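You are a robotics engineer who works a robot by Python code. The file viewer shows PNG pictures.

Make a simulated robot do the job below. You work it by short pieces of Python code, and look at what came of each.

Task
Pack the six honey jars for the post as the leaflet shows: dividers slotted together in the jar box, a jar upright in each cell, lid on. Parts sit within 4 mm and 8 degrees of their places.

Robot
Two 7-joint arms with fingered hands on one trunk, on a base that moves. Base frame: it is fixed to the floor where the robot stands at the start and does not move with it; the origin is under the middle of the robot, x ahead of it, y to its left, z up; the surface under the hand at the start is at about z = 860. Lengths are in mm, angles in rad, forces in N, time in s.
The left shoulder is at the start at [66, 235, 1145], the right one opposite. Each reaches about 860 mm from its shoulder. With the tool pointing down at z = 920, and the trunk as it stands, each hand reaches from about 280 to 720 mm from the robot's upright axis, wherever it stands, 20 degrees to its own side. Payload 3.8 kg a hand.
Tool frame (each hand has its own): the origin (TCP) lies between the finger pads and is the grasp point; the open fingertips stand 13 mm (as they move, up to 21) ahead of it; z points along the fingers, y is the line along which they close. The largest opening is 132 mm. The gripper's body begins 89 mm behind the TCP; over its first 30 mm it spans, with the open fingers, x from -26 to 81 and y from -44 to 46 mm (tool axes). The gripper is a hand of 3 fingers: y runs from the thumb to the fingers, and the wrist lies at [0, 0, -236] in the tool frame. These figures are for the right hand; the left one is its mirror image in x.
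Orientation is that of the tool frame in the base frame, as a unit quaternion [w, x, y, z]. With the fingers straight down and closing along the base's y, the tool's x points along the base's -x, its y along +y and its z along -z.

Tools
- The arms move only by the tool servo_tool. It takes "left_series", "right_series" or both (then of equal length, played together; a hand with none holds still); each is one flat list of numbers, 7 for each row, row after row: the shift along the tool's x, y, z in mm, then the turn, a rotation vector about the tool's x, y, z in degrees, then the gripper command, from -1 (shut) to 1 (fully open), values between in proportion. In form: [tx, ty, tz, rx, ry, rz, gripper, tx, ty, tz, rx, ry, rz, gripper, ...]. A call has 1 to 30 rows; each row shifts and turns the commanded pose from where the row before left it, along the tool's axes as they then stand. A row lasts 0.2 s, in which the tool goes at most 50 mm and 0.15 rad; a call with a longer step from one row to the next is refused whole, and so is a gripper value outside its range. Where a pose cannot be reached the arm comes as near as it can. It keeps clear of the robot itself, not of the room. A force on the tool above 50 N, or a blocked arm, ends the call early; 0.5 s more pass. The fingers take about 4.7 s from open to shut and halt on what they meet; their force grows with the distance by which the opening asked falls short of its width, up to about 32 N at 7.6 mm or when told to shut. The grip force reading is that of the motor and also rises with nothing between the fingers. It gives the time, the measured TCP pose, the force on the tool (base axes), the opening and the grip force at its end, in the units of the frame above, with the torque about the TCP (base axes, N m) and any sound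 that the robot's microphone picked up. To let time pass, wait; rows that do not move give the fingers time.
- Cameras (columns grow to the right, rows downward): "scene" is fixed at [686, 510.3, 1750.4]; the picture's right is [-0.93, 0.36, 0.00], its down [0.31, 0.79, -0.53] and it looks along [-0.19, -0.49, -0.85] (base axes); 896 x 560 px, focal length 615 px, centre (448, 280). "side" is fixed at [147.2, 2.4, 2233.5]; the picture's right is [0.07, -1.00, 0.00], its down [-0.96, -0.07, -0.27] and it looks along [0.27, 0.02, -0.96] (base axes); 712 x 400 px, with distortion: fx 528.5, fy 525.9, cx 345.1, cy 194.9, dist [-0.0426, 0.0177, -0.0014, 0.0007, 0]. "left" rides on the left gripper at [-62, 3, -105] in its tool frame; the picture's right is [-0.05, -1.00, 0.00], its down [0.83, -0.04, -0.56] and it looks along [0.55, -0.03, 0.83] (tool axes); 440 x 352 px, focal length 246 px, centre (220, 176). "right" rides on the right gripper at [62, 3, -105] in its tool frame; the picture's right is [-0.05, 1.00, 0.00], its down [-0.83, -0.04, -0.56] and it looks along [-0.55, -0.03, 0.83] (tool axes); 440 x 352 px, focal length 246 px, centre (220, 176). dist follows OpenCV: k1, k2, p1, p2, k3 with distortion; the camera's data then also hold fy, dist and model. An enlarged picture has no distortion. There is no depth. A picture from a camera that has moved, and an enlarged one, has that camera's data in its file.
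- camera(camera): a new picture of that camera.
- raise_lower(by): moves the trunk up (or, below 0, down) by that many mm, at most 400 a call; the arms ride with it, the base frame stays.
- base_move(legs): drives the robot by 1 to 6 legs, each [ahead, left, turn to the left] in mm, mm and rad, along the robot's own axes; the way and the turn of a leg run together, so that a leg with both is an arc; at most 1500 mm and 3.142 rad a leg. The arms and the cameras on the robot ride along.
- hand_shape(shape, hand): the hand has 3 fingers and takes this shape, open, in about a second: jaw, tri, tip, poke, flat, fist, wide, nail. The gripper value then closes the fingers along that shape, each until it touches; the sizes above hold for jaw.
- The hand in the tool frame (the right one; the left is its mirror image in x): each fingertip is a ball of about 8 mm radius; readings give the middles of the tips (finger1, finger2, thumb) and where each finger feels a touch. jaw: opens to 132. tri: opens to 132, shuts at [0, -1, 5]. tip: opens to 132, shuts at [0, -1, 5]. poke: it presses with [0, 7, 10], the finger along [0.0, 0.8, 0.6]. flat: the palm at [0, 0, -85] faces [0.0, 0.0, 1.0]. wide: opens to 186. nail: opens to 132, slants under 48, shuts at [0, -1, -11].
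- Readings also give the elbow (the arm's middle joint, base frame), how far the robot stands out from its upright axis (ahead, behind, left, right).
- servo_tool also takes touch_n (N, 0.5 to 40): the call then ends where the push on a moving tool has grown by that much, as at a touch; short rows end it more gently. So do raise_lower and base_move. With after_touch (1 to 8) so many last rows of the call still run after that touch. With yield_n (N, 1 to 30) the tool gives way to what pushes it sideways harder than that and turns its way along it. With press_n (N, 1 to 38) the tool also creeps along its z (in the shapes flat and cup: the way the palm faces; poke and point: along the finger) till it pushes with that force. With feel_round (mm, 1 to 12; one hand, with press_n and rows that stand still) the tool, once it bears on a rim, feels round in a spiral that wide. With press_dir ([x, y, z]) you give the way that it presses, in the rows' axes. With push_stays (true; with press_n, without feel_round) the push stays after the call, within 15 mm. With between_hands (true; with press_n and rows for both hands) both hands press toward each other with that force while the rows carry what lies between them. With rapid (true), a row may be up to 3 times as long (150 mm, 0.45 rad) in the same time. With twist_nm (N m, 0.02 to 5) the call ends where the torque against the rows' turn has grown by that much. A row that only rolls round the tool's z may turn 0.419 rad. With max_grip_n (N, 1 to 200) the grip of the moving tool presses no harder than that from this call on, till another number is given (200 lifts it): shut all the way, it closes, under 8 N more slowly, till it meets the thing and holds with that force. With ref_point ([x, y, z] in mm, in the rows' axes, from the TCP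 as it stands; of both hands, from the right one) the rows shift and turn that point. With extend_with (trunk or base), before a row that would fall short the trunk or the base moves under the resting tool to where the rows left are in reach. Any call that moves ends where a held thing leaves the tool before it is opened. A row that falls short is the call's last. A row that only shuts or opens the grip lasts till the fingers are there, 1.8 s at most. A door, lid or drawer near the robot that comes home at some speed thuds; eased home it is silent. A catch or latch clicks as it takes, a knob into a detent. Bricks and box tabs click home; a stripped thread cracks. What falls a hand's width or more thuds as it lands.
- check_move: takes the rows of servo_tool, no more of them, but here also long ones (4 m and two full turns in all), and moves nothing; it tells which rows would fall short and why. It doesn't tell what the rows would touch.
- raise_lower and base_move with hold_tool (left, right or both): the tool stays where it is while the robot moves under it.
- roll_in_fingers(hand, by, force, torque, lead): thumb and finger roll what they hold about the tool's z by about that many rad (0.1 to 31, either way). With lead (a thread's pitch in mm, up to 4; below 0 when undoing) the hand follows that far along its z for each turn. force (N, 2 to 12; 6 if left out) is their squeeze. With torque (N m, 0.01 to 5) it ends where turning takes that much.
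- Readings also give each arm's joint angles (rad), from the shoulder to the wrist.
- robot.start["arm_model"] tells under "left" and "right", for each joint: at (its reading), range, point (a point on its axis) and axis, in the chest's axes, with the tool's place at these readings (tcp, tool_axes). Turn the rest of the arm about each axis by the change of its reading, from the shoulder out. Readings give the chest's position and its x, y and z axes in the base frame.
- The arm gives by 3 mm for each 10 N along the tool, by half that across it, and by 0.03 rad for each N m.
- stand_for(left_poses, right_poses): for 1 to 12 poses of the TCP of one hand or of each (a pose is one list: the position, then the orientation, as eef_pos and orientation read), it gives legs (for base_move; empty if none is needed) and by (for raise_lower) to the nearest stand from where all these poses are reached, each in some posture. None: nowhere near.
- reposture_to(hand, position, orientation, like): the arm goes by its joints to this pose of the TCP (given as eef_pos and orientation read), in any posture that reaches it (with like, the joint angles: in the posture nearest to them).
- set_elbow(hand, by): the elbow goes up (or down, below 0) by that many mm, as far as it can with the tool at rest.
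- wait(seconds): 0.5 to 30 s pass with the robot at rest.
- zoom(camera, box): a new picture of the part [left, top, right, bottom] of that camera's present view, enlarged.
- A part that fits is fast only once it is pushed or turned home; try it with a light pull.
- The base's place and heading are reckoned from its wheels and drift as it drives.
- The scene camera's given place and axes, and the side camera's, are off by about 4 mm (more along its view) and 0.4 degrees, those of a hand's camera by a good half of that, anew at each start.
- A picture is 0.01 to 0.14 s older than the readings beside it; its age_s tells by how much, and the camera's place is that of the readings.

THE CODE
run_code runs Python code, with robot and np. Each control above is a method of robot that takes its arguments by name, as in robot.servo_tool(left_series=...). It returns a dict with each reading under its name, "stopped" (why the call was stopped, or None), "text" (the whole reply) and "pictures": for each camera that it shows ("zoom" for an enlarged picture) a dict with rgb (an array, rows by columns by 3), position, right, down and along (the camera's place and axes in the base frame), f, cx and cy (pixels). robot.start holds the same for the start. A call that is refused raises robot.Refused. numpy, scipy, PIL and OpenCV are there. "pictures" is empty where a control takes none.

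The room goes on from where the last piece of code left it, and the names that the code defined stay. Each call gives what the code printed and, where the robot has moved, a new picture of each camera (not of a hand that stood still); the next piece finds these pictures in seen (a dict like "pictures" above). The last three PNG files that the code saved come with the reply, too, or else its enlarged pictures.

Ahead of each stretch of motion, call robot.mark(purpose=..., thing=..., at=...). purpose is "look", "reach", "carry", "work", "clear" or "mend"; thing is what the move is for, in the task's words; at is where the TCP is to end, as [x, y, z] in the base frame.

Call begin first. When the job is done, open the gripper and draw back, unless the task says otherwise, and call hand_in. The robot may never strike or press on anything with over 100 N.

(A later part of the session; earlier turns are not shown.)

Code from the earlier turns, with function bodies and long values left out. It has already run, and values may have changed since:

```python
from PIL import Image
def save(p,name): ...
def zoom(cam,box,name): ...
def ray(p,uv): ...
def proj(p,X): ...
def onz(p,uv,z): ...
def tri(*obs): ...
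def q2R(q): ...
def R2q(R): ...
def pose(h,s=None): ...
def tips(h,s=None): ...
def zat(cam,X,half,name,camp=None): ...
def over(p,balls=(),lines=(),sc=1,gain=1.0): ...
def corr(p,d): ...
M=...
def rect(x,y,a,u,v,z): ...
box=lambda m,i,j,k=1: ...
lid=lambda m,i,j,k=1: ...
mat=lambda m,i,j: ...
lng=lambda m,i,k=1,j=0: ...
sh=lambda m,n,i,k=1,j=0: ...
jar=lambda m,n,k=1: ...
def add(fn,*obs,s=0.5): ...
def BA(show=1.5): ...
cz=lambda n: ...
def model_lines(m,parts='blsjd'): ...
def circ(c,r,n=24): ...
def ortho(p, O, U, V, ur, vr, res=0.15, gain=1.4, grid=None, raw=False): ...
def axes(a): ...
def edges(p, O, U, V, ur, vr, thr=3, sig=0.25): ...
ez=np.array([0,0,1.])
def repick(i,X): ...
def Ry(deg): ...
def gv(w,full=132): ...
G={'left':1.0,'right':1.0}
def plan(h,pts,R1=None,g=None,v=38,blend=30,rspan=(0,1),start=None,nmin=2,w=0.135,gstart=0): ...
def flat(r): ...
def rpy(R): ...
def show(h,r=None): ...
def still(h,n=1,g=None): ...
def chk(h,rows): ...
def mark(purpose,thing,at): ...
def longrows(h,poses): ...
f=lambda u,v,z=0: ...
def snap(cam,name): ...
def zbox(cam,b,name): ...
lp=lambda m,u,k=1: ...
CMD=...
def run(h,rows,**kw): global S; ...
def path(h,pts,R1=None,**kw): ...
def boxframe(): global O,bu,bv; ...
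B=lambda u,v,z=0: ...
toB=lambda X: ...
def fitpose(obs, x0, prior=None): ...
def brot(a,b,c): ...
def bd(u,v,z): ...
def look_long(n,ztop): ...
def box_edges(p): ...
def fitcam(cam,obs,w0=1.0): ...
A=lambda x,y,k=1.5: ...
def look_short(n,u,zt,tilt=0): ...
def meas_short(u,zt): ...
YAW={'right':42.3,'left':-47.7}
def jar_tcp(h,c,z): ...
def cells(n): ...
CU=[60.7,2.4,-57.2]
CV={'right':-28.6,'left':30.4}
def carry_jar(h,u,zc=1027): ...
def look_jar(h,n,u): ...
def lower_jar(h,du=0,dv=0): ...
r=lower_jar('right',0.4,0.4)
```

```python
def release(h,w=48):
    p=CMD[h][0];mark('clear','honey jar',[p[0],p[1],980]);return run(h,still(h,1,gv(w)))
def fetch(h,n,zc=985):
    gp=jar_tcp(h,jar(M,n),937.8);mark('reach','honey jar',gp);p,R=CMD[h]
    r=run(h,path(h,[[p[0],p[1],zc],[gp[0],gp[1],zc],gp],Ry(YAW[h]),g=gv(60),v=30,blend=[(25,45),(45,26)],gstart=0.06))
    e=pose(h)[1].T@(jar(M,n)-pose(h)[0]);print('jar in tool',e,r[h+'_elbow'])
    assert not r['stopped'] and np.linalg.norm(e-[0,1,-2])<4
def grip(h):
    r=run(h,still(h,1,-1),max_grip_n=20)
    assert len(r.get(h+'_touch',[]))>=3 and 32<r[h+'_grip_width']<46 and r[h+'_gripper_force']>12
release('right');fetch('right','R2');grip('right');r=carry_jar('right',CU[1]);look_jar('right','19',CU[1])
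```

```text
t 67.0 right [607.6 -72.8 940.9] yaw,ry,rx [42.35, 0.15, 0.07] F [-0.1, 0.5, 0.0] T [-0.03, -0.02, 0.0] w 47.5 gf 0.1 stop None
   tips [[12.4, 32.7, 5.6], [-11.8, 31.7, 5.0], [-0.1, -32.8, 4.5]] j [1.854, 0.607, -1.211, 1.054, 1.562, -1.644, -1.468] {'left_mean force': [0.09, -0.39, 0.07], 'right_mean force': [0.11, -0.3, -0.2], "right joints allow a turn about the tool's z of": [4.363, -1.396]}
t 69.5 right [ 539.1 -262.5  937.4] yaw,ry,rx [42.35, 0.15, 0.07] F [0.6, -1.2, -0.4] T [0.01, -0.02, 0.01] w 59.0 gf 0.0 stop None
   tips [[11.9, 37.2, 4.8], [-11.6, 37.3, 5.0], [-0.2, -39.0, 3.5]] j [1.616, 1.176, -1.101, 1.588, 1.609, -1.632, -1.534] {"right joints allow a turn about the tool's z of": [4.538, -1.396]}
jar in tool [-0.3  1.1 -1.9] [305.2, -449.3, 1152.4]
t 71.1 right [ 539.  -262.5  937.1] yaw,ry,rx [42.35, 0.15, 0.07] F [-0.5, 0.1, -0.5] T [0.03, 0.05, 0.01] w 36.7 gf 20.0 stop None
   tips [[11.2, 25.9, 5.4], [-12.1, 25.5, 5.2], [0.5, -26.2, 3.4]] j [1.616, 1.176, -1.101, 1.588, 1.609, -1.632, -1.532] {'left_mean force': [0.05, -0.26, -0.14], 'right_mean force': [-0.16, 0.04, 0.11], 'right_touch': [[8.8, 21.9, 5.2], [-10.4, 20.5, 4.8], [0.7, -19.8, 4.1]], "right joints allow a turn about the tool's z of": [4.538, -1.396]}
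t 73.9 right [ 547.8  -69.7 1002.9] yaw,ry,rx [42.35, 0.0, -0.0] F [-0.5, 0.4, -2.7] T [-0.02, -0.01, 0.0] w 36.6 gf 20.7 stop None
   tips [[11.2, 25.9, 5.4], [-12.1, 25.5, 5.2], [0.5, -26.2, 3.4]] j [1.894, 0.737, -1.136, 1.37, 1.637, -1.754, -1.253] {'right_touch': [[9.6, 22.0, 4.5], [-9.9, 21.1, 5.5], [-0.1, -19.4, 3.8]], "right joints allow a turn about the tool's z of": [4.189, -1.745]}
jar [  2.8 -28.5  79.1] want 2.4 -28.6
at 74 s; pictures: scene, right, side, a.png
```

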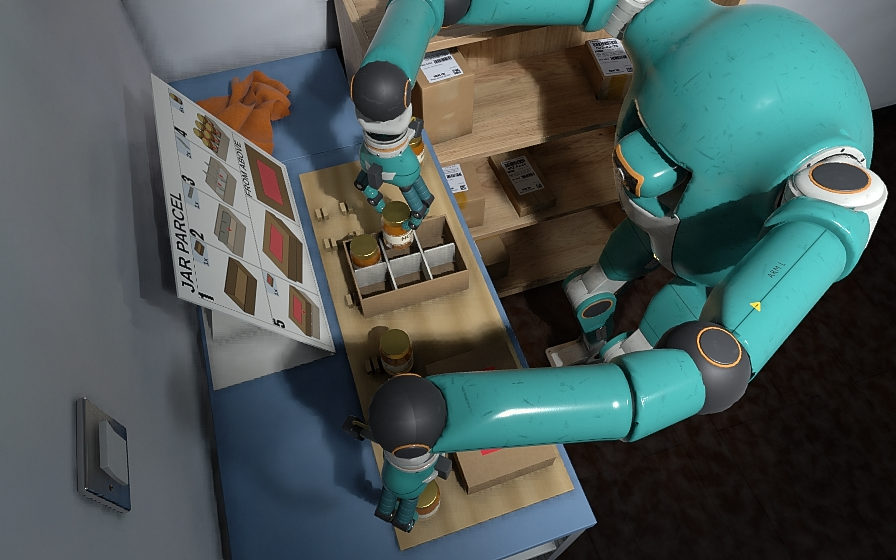

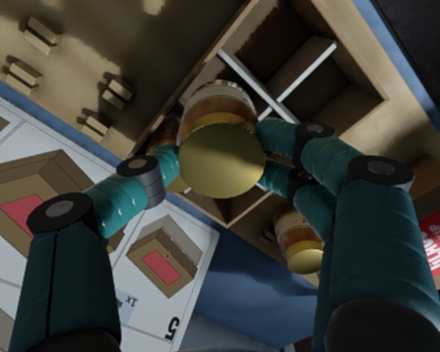

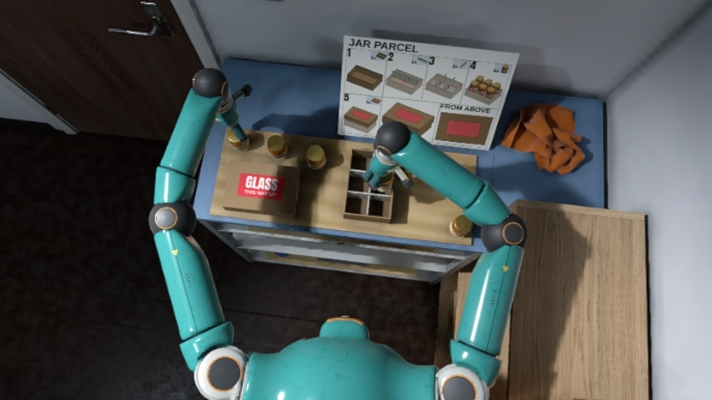

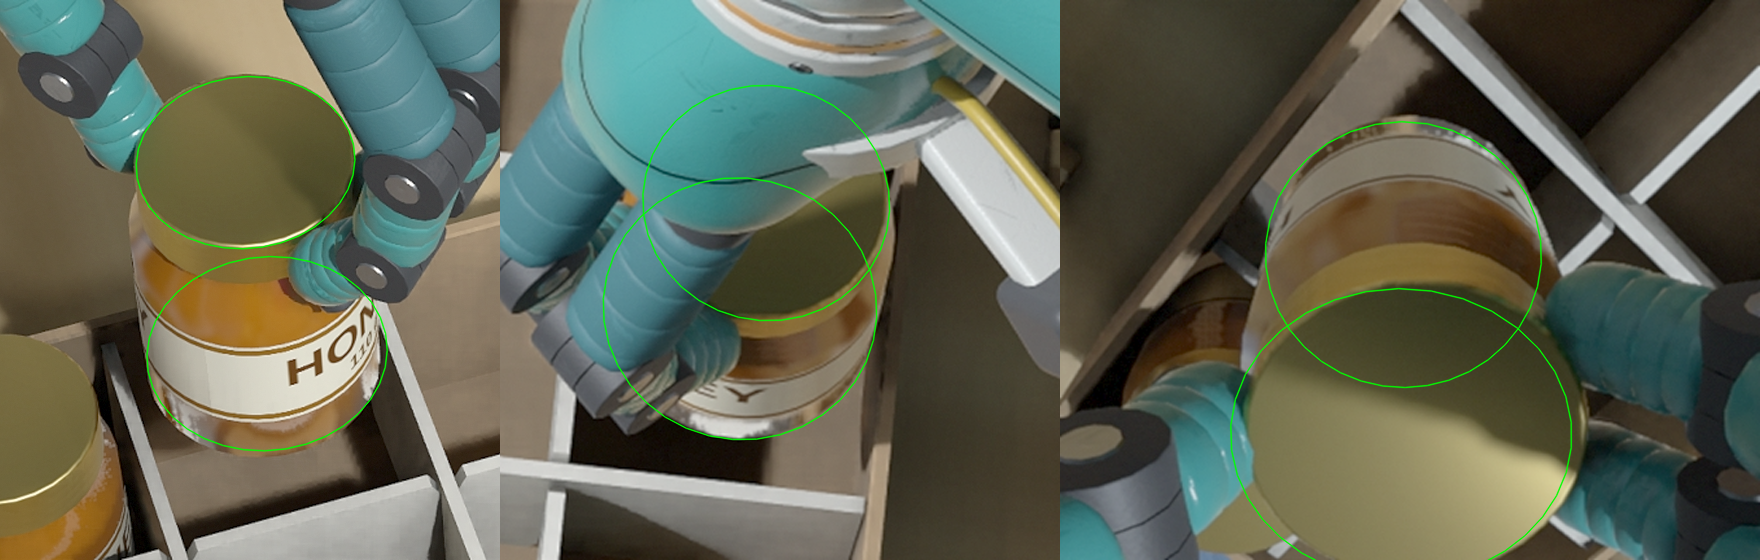

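```python
r=lower_jar('right',0,0.2)
assert r['stopped'] and 939<r['right_eef_pos'][2]<944
release('right');fetch('right','R3');grip('right');r=carry_jar('right',CU[2],1022);look_jar('right','20',CU[2])
```

```text
cmd reset; wanted [547.4 -69.6 935.9]
t 78.2 right [547.8 -70.6 941.4] yaw,ry,rx [42.35, 0.15, 0.07] F [-0.7, -0.9, -1.9] T [0.03, -0.04, -0.01] w 36.6 gf 20.1 stop stopped in row 19 (right hand): the force on the tool changed by as much as was asked; the commanded pose now lies on the row's line, as far along as the tool got
   tips [[11.2, 25.9, 5.4], [-12.1, 25.5, 5.2], [0.5, -26.2, 3.4]] j [1.789, 0.723, -1.162, 1.405, 1.562, -1.669, -1.244] {'right_touch': [[9.4, 22.4, 5.5], [-10.4, 21.0, 5.1], [0.3, -19.9, 3.7]], "right joints allow a turn about the tool's z of": [4.189, -1.745], 'stopped in row 19 (right hand)': "the force on the tool changed by as much as was asked; the commanded pose now lies on the row's line, as far along as the tool got"}
t 79.5 right [547.8 -70.6 941.4] yaw,ry,rx [42.35, 0.15, 0.07] F [-0.7, 0.6, -0.6] T [0.0, -0.02, 0.03] w 47.6 gf 0.2 stop None
   tips [[11.8, 31.4, 4.8], [-11.8, 32.9, 5.0], [0.5, -32.3, 3.9]] j [1.789, 0.723, -1.162, 1.407, 1.562, -1.667, -1.244] {'left_mean force': [-0.09, 0.22, 0.14], 'right_mean force': [0.2, 0.08, -0.28], "right joints allow a turn about the tool's z of": [4.189, -1.745]}
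t 82.3 right [ 455.3 -281.9  936.7] yaw,ry,rx [42.35, 0.15, 0.07] F [-0.1, 0.4, 0.3] T [0.01, -0.01, -0.02] w 59.5 gf 0.1 stop None
   tips [[11.8, 37.2, 5.1], [-11.9, 36.6, 5.6], [0.0, -40.5, 4.6]] j [1.496, 1.398, -1.016, 1.957, 1.662, -1.595, -1.393] {"right joints allow a turn about the tool's z of": [4.363, -1.571]}
jar in tool [-0.2  2.5 -2.6] [251.9, -499.5, 1161.7]
t 83.9 right [ 455.3 -281.8  936.5] yaw,ry,rx [42.35, 0.15, 0.07] F [0.1, 0.3, 0.1] T [-0.02, 0.0, 0.0] w 37.1 gf 19.6 stop None
   tips [[12.0, 26.8, 5.3], [-11.8, 26.7, 5.5], [0.4, -25.0, 4.2]] j [1.496, 1.398, -1.016, 1.957, 1.662, -1.595, -1.393] {'left_mean force': [0.07, 0.09, 0.0], 'right_mean force': [-0.2, 0.17, -0.23], 'right_touch': [[8.4, 23.1, 4.2], [-8.7, 21.6, 4.9], [-0.4, -18.5, 4.1]], "right joints allow a turn about the tool's z of": [4.363, -1.571]}
t 86.8 right [ 487.3  -66.2 1002.6] yaw,ry,rx [42.35, 0.15, 0.07] F [0.9, -0.4, -1.7] T [0.0, -0.03, 0.01] w 35.7 gf 20.3 stop None
   tips [[12.0, 26.8, 5.3], [-11.5, 26.5, 4.8], [0.4, -25.0, 4.2]] j [1.854, 0.812, -1.1, 1.649, 1.677, -1.756, -1.051] {'right_touch': [[8.2, 22.2, 4.7], [-9.4, 20.7, 6.9], [-0.5, -20.1, 4.6]], "right joints allow a turn about the tool's z of": [4.014, -1.92]}
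jar [-57.8 -27.8  78.8] want -57.2 -28.6
at 87 s; pictures: scene, right, side, a.png
```

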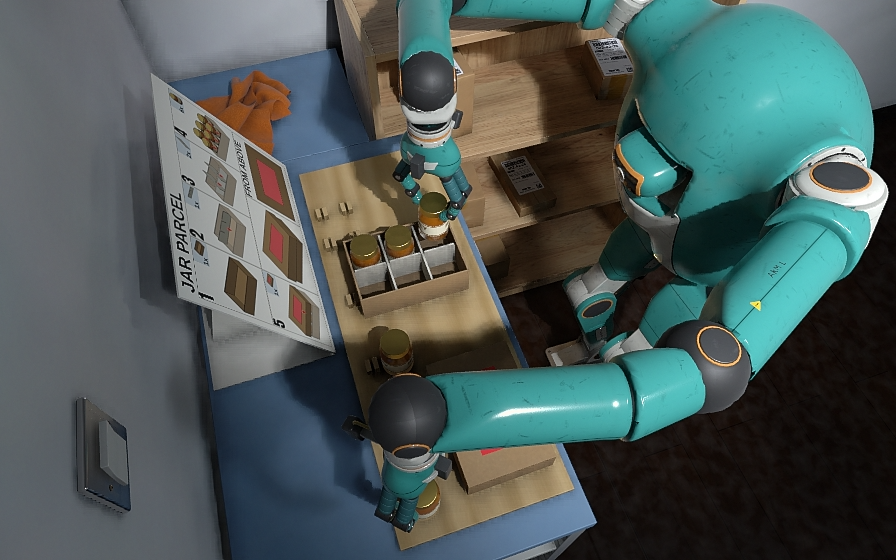

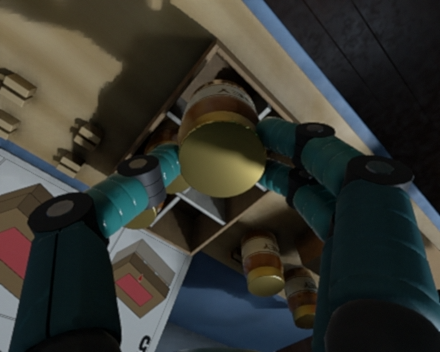

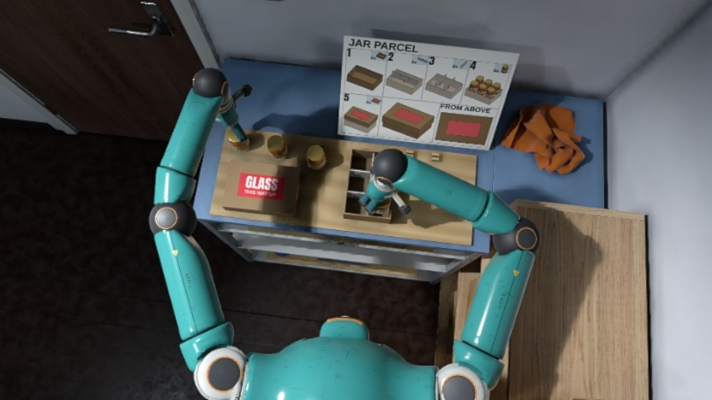

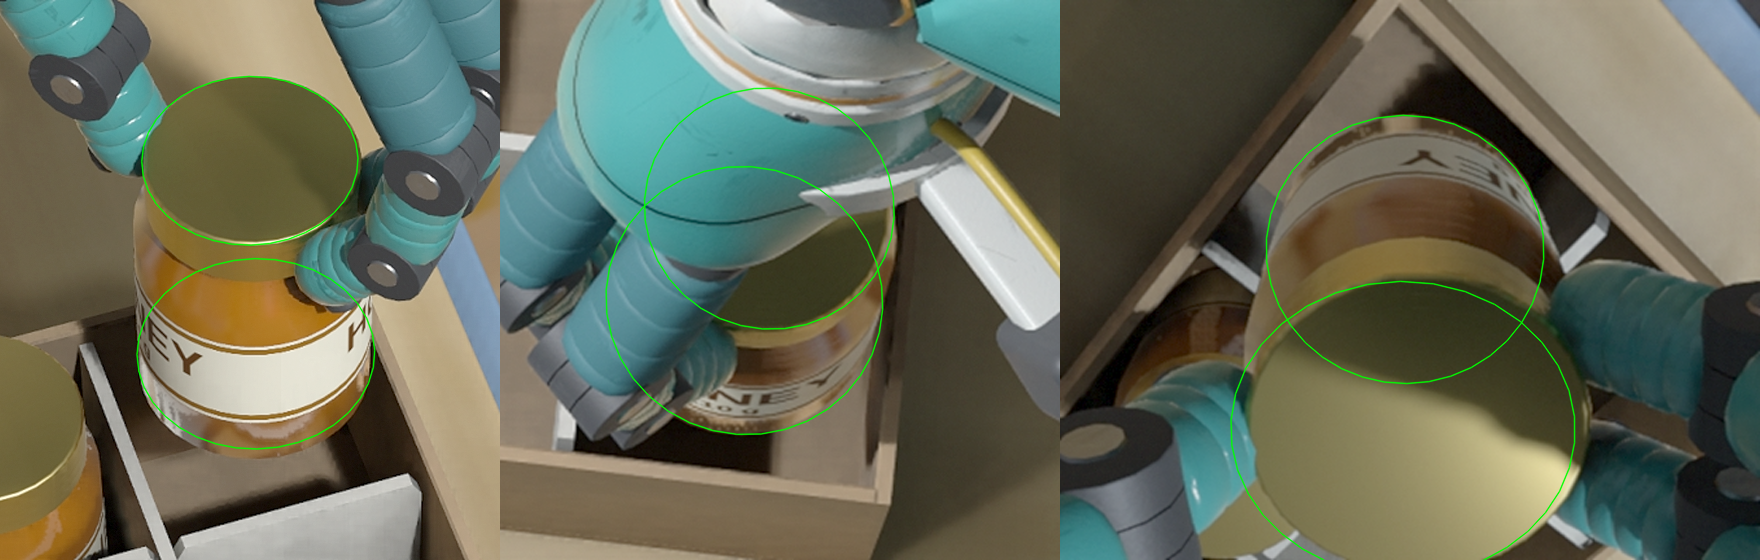

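```python
r=lower_jar('right',0.2,-0.4)
assert r['stopped'] and 939<r['right_eef_pos'][2]<944
release('right')
p,R=CMD['right'];mark('clear','honey jar',[535,-240,988])
run('right',path('right',[[p[0],p[1],988],[535,-240,988]],Ry(87.3),g=gv(110),v=26,blend=[(25,45)],gstart=0.06,rspan=(0.2,1)))
gp=jar_tcp('left',jar(M,'L3'),938.3);mark('reach','honey jar',gp)
r=run('left',path('left',[gp],Ry(-47.7),g=gv(58),v=18))
e=pose('left')[1].T@(jar(M,'L3')-pose('left')[0]);print(e);assert np.linalg.norm(e-[0,1,-2])<4
grip('left');r=carry_jar('left',CU[2]);look_jar('left','21',CU[2])
```

```text
cmd reset; wanted [488.  -67.4 935.9]
t 91.0 right [488.8 -67.5 941.7] yaw,ry,rx [42.35, 0.15, 0.07] F [-0.1, -0.3, -1.6] T [0.01, 0.03, -0.03] w 35.7 gf 20.0 stop stopped in row 18 (right hand): the force on the tool changed by as much as was asked; the commanded pose now lies on the row's line, as far along as the tool got
   tips [[12.0, 26.8, 5.3], [-11.5, 26.5, 4.8], [0.4, -25.0, 4.2]] j [1.749, 0.798, -1.14, 1.684, 1.583, -1.674, -1.049] {'right_touch': [[9.7, 22.4, 5.1], [-8.3, 21.5, 6.5], [0.1, -19.4, 3.7]], "right joints allow a turn about the tool's z of": [4.014, -1.92], 'stopped in row 18 (right hand)': "the force on the tool changed by as much as was asked; the commanded pose now lies on the row's line, as far along as the tool got"}
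t 92.2 right [488.8 -67.5 941.6] yaw,ry,rx [42.35, 0.15, 0.07] F [-0.4, -0.7, -0.3] T [0.0, 0.0, 0.01] w 47.6 gf 0.1 stop None
   tips [[12.2, 31.8, 5.1], [-12.0, 32.2, 6.4], [-0.2, -33.4, 4.4]] j [1.749, 0.798, -1.14, 1.686, 1.581, -1.672, -1.049] {'left_mean force': [-0.22, -0.05, -0.06], 'right_mean force': [0.2, -0.3, -0.2], "right joints allow a turn about the tool's z of": [4.014, -1.92]}
t 94.5 right [ 535.1 -240.1  986.2] yaw,ry,rx [87.41, 0.15, 0.33] F [0.4, 0.3, 0.4] T [-0.01, -0.03, 0.03] w 109.5 gf 0.0 stop None
   tips [[11.4, 63.2, 6.3], [-12.0, 63.6, 4.4], [0.9, -64.4, 3.6]] j [1.676, 1.14, -1.028, 1.585, 1.639, -1.747, -2.264] {"right joints allow a turn about the tool's z of": [5.236, -0.698]}
t 96.0 left [649.5 321.  936.8] yaw,ry,rx [-47.65, 0.21, 0.09] F [-0.3, 0.4, -1.0] T [0.01, 0.01, 0.0] w 57.6 gf 0.1 stop None
   tips [[-11.7, 36.2, 4.6], [12.4, 36.4, 5.2], [0.5, -38.3, 4.4]] j [1.763, 0.916, -1.246, 0.806, -1.543, 1.613, -2.128] {"left joints allow a turn about the tool's z of": [0.873, -5.061]}
[-0.   1.6 -2.5]
t 97.5 left [650.4 321.8 936.8] yaw,ry,rx [-47.65, 0.21, 0.09] F [0.2, 0.1, 0.3] T [0.01, 0.0, 0.0] w 35.4 gf 19.8 stop None
   tips [[-12.0, 24.8, 5.1], [11.8, 26.1, 5.2], [0.1, -26.9, 3.9]] j [1.763, 0.916, -1.246, 0.805, -1.543, 1.611, -2.129] {'left_mean force': [-0.04, -0.05, 0.16], 'left_touch': [[-10.0, 19.3, 5.3], [8.7, 20.7, 5.5], [1.3, -21.2, 3.6]], 'right_mean force': [-0.02, 0.2, 0.05], "left joints allow a turn about the tool's z of": [0.873, -5.061]}
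t 101.3 left [ 490.5   -8.  1001.1] yaw,ry,rx [-47.65, 0.21, 0.09] F [0.5, 0.1, -1.7] T [-0.02, 0.01, -0.02] w 35.7 gf 20.0 stop None
   tips [[-12.0, 24.8, 5.1], [11.8, 26.1, 5.2], [0.1, -26.9, 3.9]] j [1.958, 0.618, -1.192, 1.478, -1.449, 1.705, -1.101] {'left_touch': [[-9.2, 20.8, 5.6], [9.1, 20.4, 5.0], [0.4, -21.4, 3.9]], "left joints allow a turn about the tool's z of": [1.92, -4.189]}
jar [-55.9  30.4  77.3] want -57.2 30.4
at 101 s; pictures: scene, right, left, side, a.png
```

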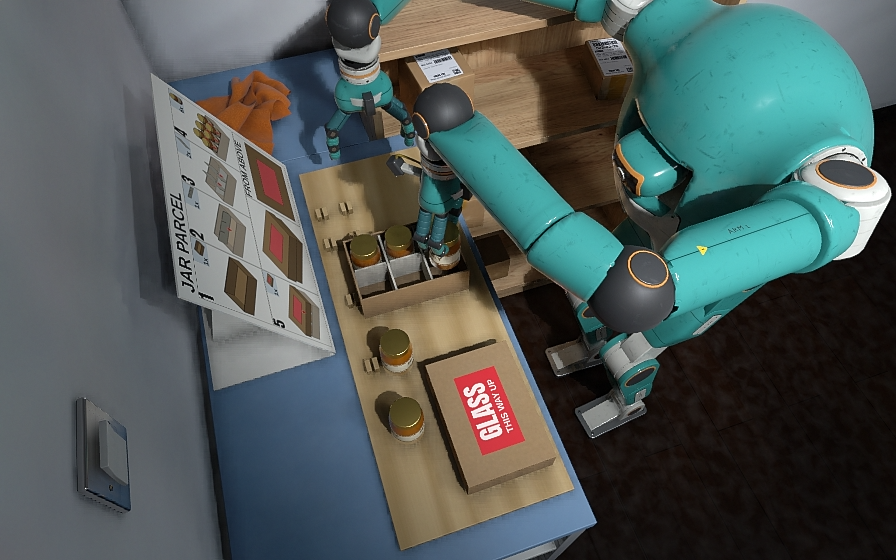

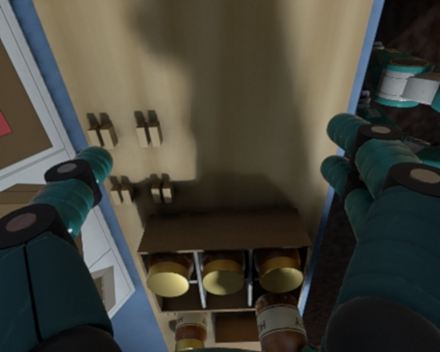

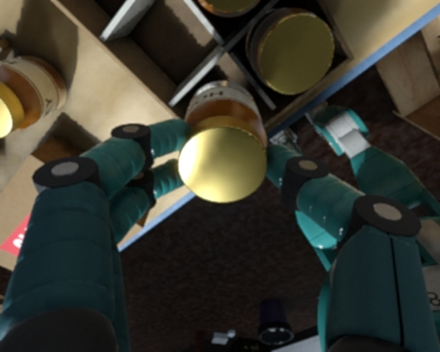

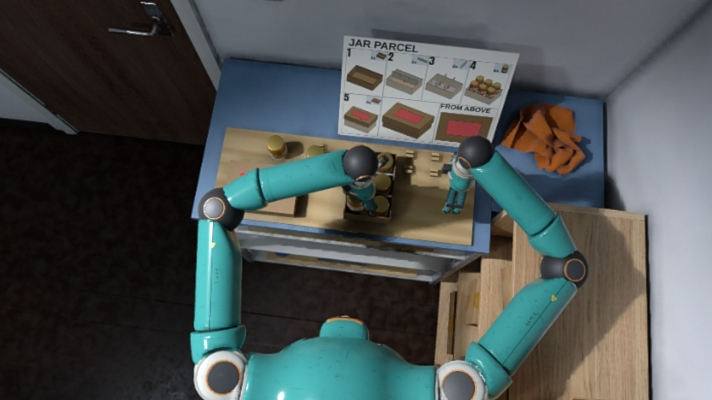

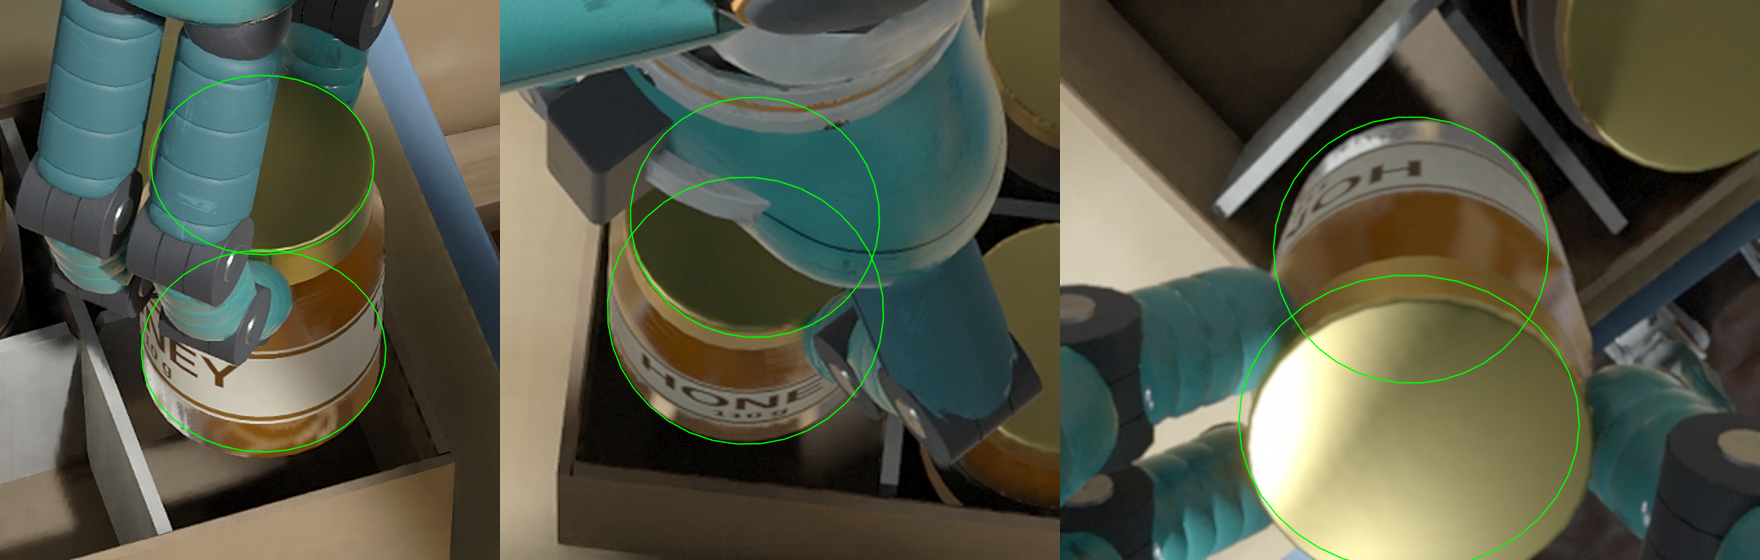

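```python
r=lower_jar('left',-0.3,0)
assert r['stopped'] and 939<r['left_eef_pos'][2]<944
release('left');fetch('left','L2');grip('left');r=carry_jar('left',CU[1]);look_jar('left','22',CU[1])
```

```text
cmd reset; wanted [488.9  -8.  935.9]
t 105.4 left [491.5  -7.  940. ] yaw,ry,rx [-47.65, 0.21, 0.09] F [0.2, 0.3, -1.8] T [0.02, 0.03, -0.02] w 35.7 gf 19.5 stop stopped in row 18 (left hand): the force on the tool changed by as much as was asked; the commanded pose now lies on the row's line, as far along as the tool got
   tips [[-12.0, 24.8, 5.1], [11.8, 26.1, 5.2], [0.1, -26.9, 3.9]] j [1.874, 0.607, -1.262, 1.517, -1.517, 1.604, -1.091] {'left_touch': [[-9.1, 19.8, 5.5], [8.6, 21.4, 5.0], [1.0, -21.1, 4.3]], "left joints allow a turn about the tool's z of": [1.92, -4.014], 'stopped in row 18 (left hand)': "the force on the tool changed by as much as was asked; the commanded pose now lies on the row's line, as far along as the tool got"}
t 106.7 left [491.5  -7.1 940.2] yaw,ry,rx [-47.65, 0.21, 0.09] F [-0.3, -0.1, 1.7] T [-0.02, 0.0, -0.02] w 48.0 gf 0.1 stop None
   tips [[-12.3, 32.2, 5.1], [12.8, 32.2, 4.6], [0.0, -33.3, 3.7]] j [1.874, 0.607, -1.26, 1.518, -1.517, 1.604, -1.091] {'left_mean force': [-0.19, 0.23, 0.21], 'left_touch': [None, [9.1, 33.1, 13.9], None], 'right_mean force': [0.12, -0.2, -0.07], "left joints allow a turn about the tool's z of": [1.92, -4.014]}
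t 109.8 left [633.9 215.6 935.9] yaw,ry,rx [-47.65, 0.21, 0.09] F [0.4, 0.4, 0.1] T [-0.01, -0.02, -0.02] w 59.0 gf 0.1 stop None
   tips [[-11.7, 37.0, 4.9], [12.3, 37.1, 4.9], [-0.4, -39.3, 4.3]] j [1.784, 0.836, -1.241, 1.011, -1.548, 1.614, -1.841] {"left joints allow a turn about the tool's z of": [1.047, -4.712]}
jar in tool [-0.8  1.  -3.4] [366.1, 350.4, 1161.1]
t 111.4 left [633.9 215.3 935.8] yaw,ry,rx [-47.65, 0.21, 0.09] F [0.1, -0.2, -0.4] T [0.01, 0.03, -0.01] w 35.9 gf 13.5 stop None
   tips [[-11.6, 26.4, 5.3], [11.8, 26.3, 5.2], [-0.5, -26.8, 4.6]] j [1.784, 0.836, -1.241, 1.012, -1.548, 1.614, -1.84] {'left_mean force': [-0.21, -0.05, -0.2], 'left_touch': [[-9.2, 20.8, 4.6], [8.6, 21.4, 6.6], [-1.5, -21.4, 4.1]], 'right_mean force': [-0.09, -0.04, -0.08], "left joints allow a turn about the tool's z of": [1.047, -4.712]}
t 114.4 left [ 547.8   -9.2 1001. ] yaw,ry,rx [-47.65, 0.21, 0.09] F [-0.1, -0.1, -2.1] T [0.02, 0.0, 0.0] w 36.4 gf 20.3 stop None
   tips [[-11.6, 26.4, 5.3], [11.8, 26.3, 5.2], [0.4, -26.7, 3.5]] j [1.983, 0.522, -1.211, 1.166, -1.487, 1.712, -1.319] {'left_touch': [[-9.7, 21.3, 4.8], [9.6, 21.1, 4.7], [-1.5, -19.6, 3.9]], "left joints allow a turn about the tool's z of": [1.571, -4.363]}
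jar [ 1.4 31.9 77.2] want 2.4 30.4
at 114 s; pictures: scene, left, side, a.png
```

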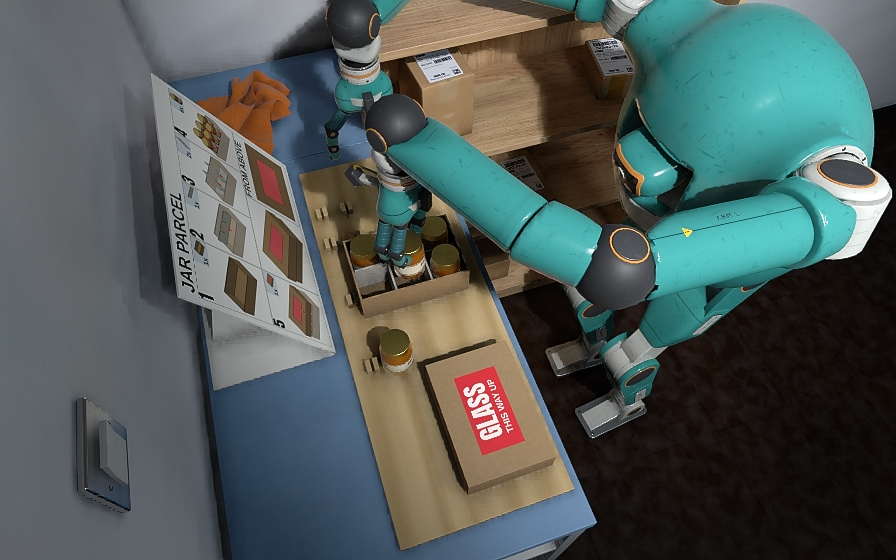

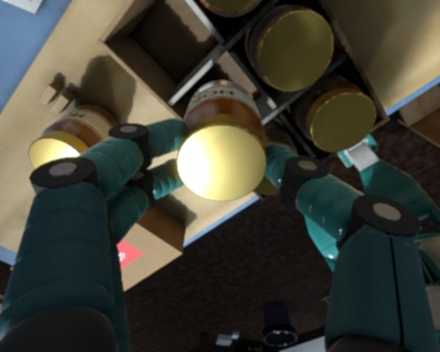

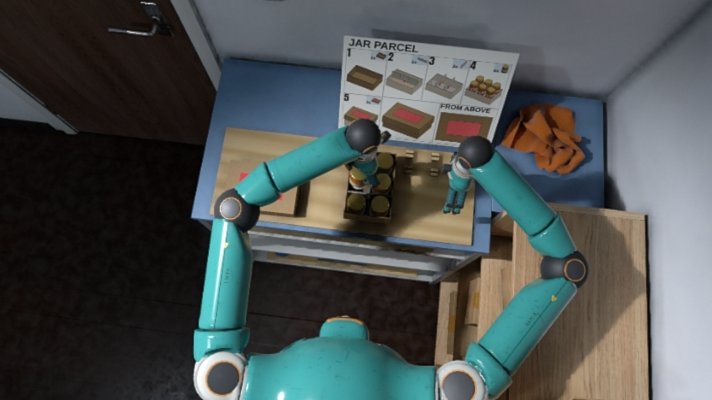

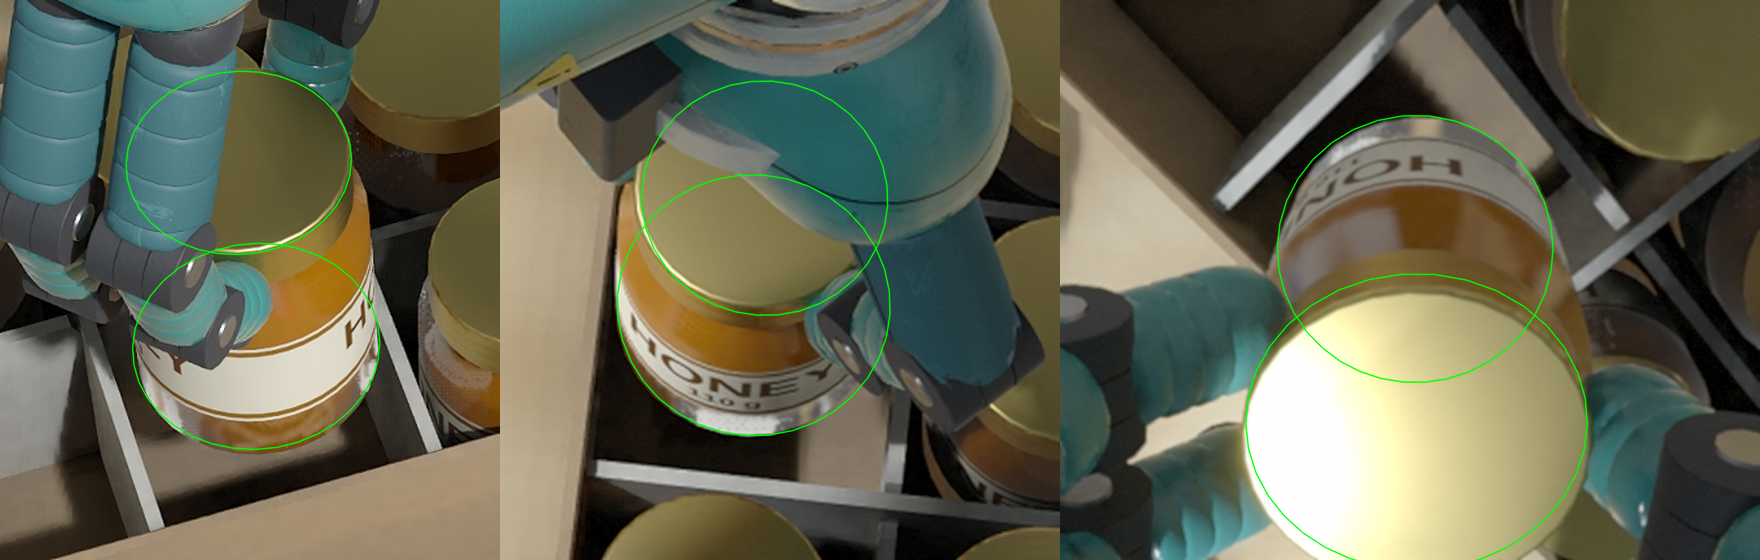

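```python
def release(h,w=46):
    p=CMD[h][0];mark('clear','honey jar',[p[0],p[1],980])
    r=run(h,[[0,0,-0.2,0,0,0,gv(w)],[0,0,-0.6,0,0,0,gv(w)],[0,0,-1.0,0,0,0,gv(w)],[0,0,-1.2,0,0,0,gv(w)]])
    if r[h+'_grip_width']<w-2.5: r=run(h,still(h,1))
    return r
def fetch(h,n,zc=985,zg=939.8):
    gp=jar_tcp(h,jar(M,n),zg);mark('reach','honey jar',gp);p,R=CMD[h]
    r=run(h,path(h,[[p[0],p[1],zc],[gp[0],gp[1],zc],gp],Ry(YAW[h]),g=gv(60),v=26,blend=[(25,45),(45,26)],gstart=0.06))
    e=pose(h)[1].T@(jar(M,n)-pose(h)[0]);print('jar in tool',e,r[h+'_elbow'])
    assert not r['stopped'] and np.linalg.norm(e-[0,1,-2])<4
r=lower_jar('left',-0.3,-0.3)
assert r['stopped'] and 938<r['left_eef_pos'][2]<943
release('left');fetch('left','L1');grip('left');r=carry_jar('left',CU[0],1024);look_jar('left','23',CU[0])
```

```text
cmd reset; wanted [548.4 -11.1 935.9]
t 118.8 left [549.1 -11.  939.9] yaw,ry,rx [-47.65, 0.16, 0.2] F [-0.1, -0.5, -1.7] T [-0.04, 0.01, 0.0] w 36.4 gf 20.6 stop stopped in row 20 (left hand): the force on the tool changed by as much as was asked; the commanded pose now lies on the row's line, as far along as the tool got
   tips [[-11.6, 26.4, 5.3], [11.8, 26.3, 5.2], [0.4, -26.7, 3.5]] j [1.888, 0.51, -1.253, 1.206, -1.546, 1.621, -1.304] {'left_touch': [[-9.3, 21.4, 4.7], [8.8, 21.5, 6.0], [-0.7, -20.4, 3.3]], "left joints allow a turn about the tool's z of": [1.571, -4.363], 'stopped in row 20 (left hand)': "the force on the tool changed by as much as was asked; the commanded pose now lies on the row's line, as far along as the tool got"}
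t 120.5 left [549.3 -10.1 943.2] yaw,ry,rx [-47.65, 0.15, -0.06] F [0.3, -0.3, 0.0] T [0.0, 0.02, -0.03] w 44.7 gf 0.1 stop None
   tips [[-12.1, 30.3, 4.9], [12.2, 32.9, 4.7], [-0.6, -30.6, 4.9]] j [1.892, 0.511, -1.251, 1.206, -1.543, 1.623, -1.304] {"left joints allow a turn about the tool's z of": [1.571, -4.363]}
t 122.9 left [613.3 109.1 938.1] yaw,ry,rx [-47.65, 0.21, 0.09] F [-0.1, 0.6, 0.0] T [0.01, -0.02, -0.02] w 59.0 gf 0.0 stop None
   tips [[-12.3, 37.6, 4.8], [11.8, 37.4, 5.1], [-0.5, -38.6, 3.6]] j [1.836, 0.677, -1.244, 1.065, -1.553, 1.623, -1.621] {"left joints allow a turn about the tool's z of": [1.222, -4.538]}
jar in tool [-0.4  0.6 -1.2] [384.0, 298.1, 1160.4]
t 124.5 left [613.3 109.  938.1] yaw,ry,rx [-47.65, 0.21, 0.09] F [0.5, 0.2, 0.1] T [0.0, -0.01, -0.01] w 35.2 gf 19.5 stop None
   tips [[-12.8, 26.0, 5.4], [12.0, 25.7, 4.9], [-0.4, -26.0, 3.5]] j [1.836, 0.679, -1.244, 1.066, -1.553, 1.623, -1.62] {'left_mean force': [-0.16, -0.03, 0.11], 'left_touch': [[-9.2, 22.0, 5.1], [9.0, 21.5, 4.9], [1.5, -19.4, 3.5]], 'right_mean force': [-0.22, 0.14, -0.09], "left joints allow a turn about the tool's z of": [1.222, -4.538]}
t 126.8 left [ 607.9  -12.4 1002.1] yaw,ry,rx [-47.65, 0.21, 0.09] F [-0.1, -0.2, -1.7] T [-0.03, -0.02, 0.03] w 34.9 gf 20.2 stop None
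   tips [[-12.8, 26.0, 5.4], [12.0, 25.7, 4.9], [-0.4, -26.0, 3.5]] j [2.04, 0.342, -1.239, 0.684, -1.524, 1.712, -1.616] {'left_touch': [[-8.8, 22.4, 5.1], [9.4, 20.8, 5.3], [0.7, -20.3, 4.2]], "left joints allow a turn about the tool's z of": [1.396, -4.538]}
jar [61.6 31.6 78.3] want 60.7 30.4
at 127 s; pictures: scene, left, side, a.png
```

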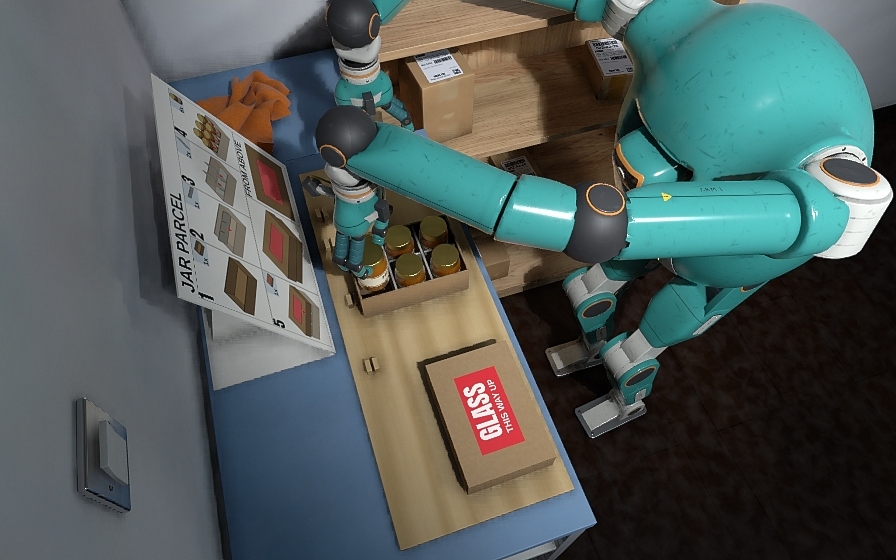

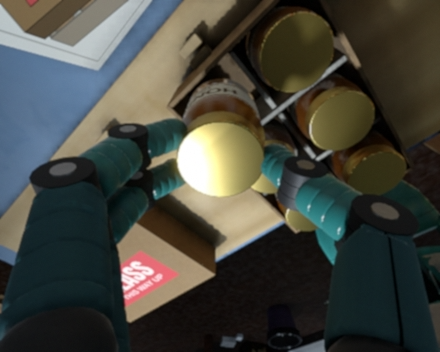

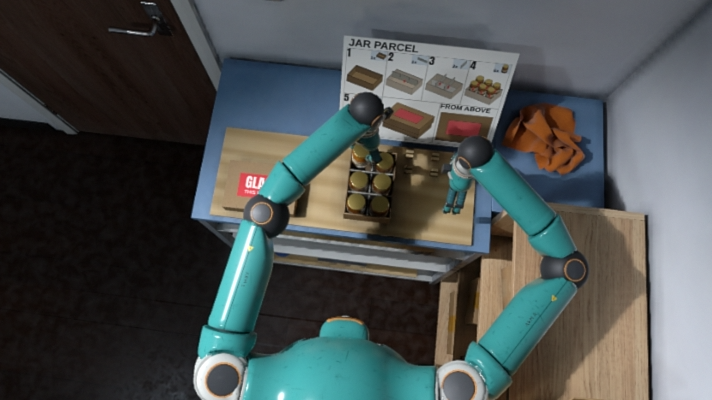

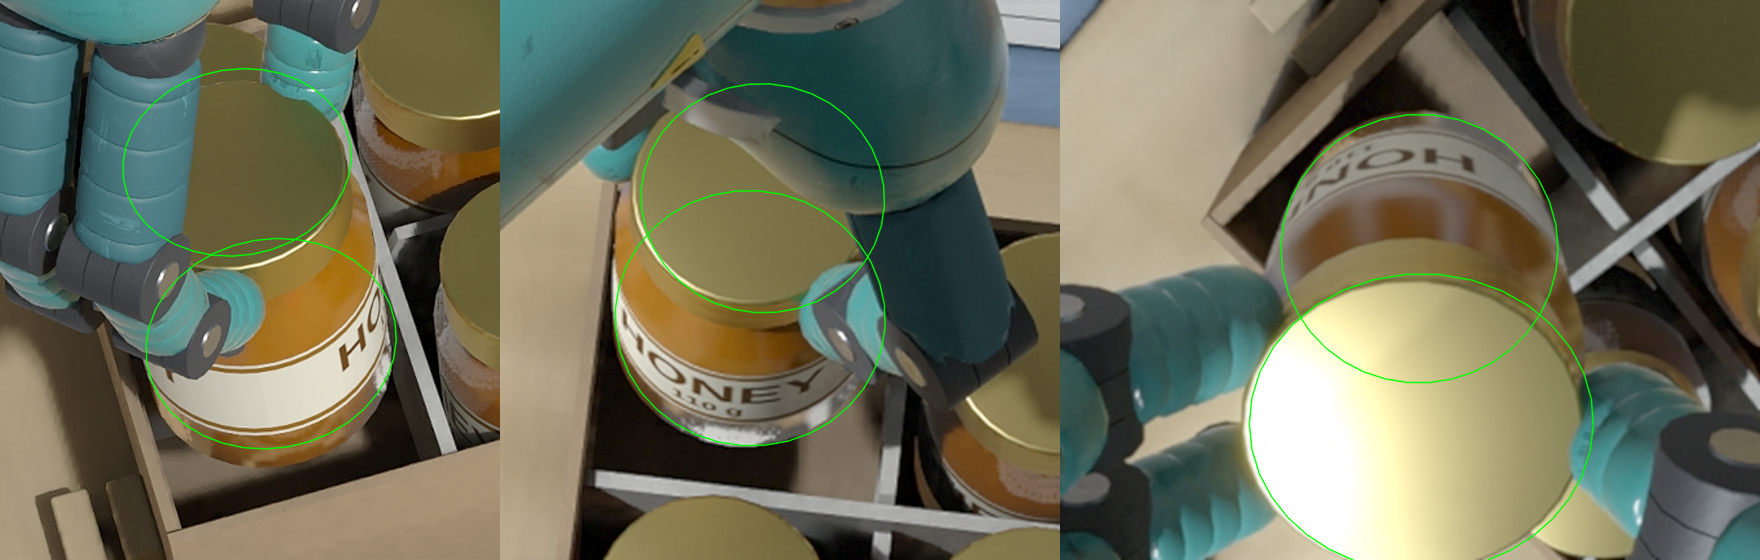

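```python
r=lower_jar('left',-1.2,-0.9)
assert r['stopped'] and 940<r['left_eef_pos'][2]<945
release('left')
OD=lid(M,0,0);du,dv=axes(M['da'])
zat('scene',OD-15*ez,88,'cd');zat('side',OD-15*ez,34,'sd')
for n in ('cd','sd'):
    p=cz(n);print(n)
    for s in (-1,1):
        print('  end',s,[edges(p,OD,du,dv,sorted((s*89,s*99)),w,thr=6) for w in ((-55,-35),(35,55))])
        print('  side',s,[edges(p,OD,dv,du,sorted((s*60,s*69)),w,thr=6) for w in ((-85,-65),(65,85))])
Image.fromarray(over(cz('cd'),[],model_lines(M,'d'),sc=1.6)).save('a.png')
Image.fromarray(over(cz('sd'),[],model_lines(M,'d'),sc=1.6)).save('b.png')
```

```text
cmd reset; wanted [605.7 -14.4 935.9]
t 130.6 left [606.3 -12.6 942.3] yaw,ry,rx [-47.65, 0.1, 0.05] F [-0.1, -1.0, 0.4] T [0.02, -0.08, 0.0] w 35.1 gf 20.0 stop stopped in row 17 (left hand): the force on the tool changed by as much as was asked; the commanded pose now lies on the row's line, as far along as the tool got
   tips [[-12.8, 26.0, 5.4], [12.0, 25.7, 4.9], [-0.4, -26.0, 3.5]] j [1.943, 0.349, -1.267, 0.768, -1.555, 1.621, -1.574] {'left_touch': [[-8.7, 21.0, 5.0], [8.6, 21.8, 4.6], [1.4, -19.9, 4.2]], "left joints allow a turn about the tool's z of": [1.396, -4.538], 'stopped in row 17 (left hand)': "the force on the tool changed by as much as was asked; the commanded pose now lies on the row's line, as far along as the tool got"}
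t 132.3 left [606.6 -14.1 945.8] yaw,ry,rx [-47.65, 0.15, -0.06] F [-0.8, 0.1, -0.3] T [-0.05, 0.0, 0.0] w 45.5 gf 0.1 stop None
   tips [[-12.9, 30.3, 5.3], [12.7, 30.4, 6.0], [-0.2, -31.3, 3.9]] j [1.948, 0.349, -1.265, 0.766, -1.552, 1.625, -1.574] {"left joints allow a turn about the tool's z of": [1.396, -4.538]}
cd
  end -1 [[(-95.1, -14), (-94.1, 166), (-93.2, -20)], [(-93.9, 107), (-93.0, -13)]]
  side -1 [[(-68.7, 18), (-64.1, 120), (-63.2, -12)], [(-68.8, 10), (-64.4, 119), (-63.5, -10)]]
  end 1 [[(93.2, 11), (93.9, -55), (94.7, 7)], [(93.4, 13), (94.1, -55)]]
  side 1 [[(64.9, 33)], [(64.7, 12), (68.7, 6)]]
sd
  end -1 [[], [(-98.2, 21), (-92.7, 110)]]
  side -1 [[], [(-65.5, -13), (-64.6, 7)]]
  end 1 [[(94.8, -6)], []]
  side 1 [[(64.3, -50)], [(63.9, -83)]]
at 132 s; pictures: scene, left, side, a.png, b.png
```

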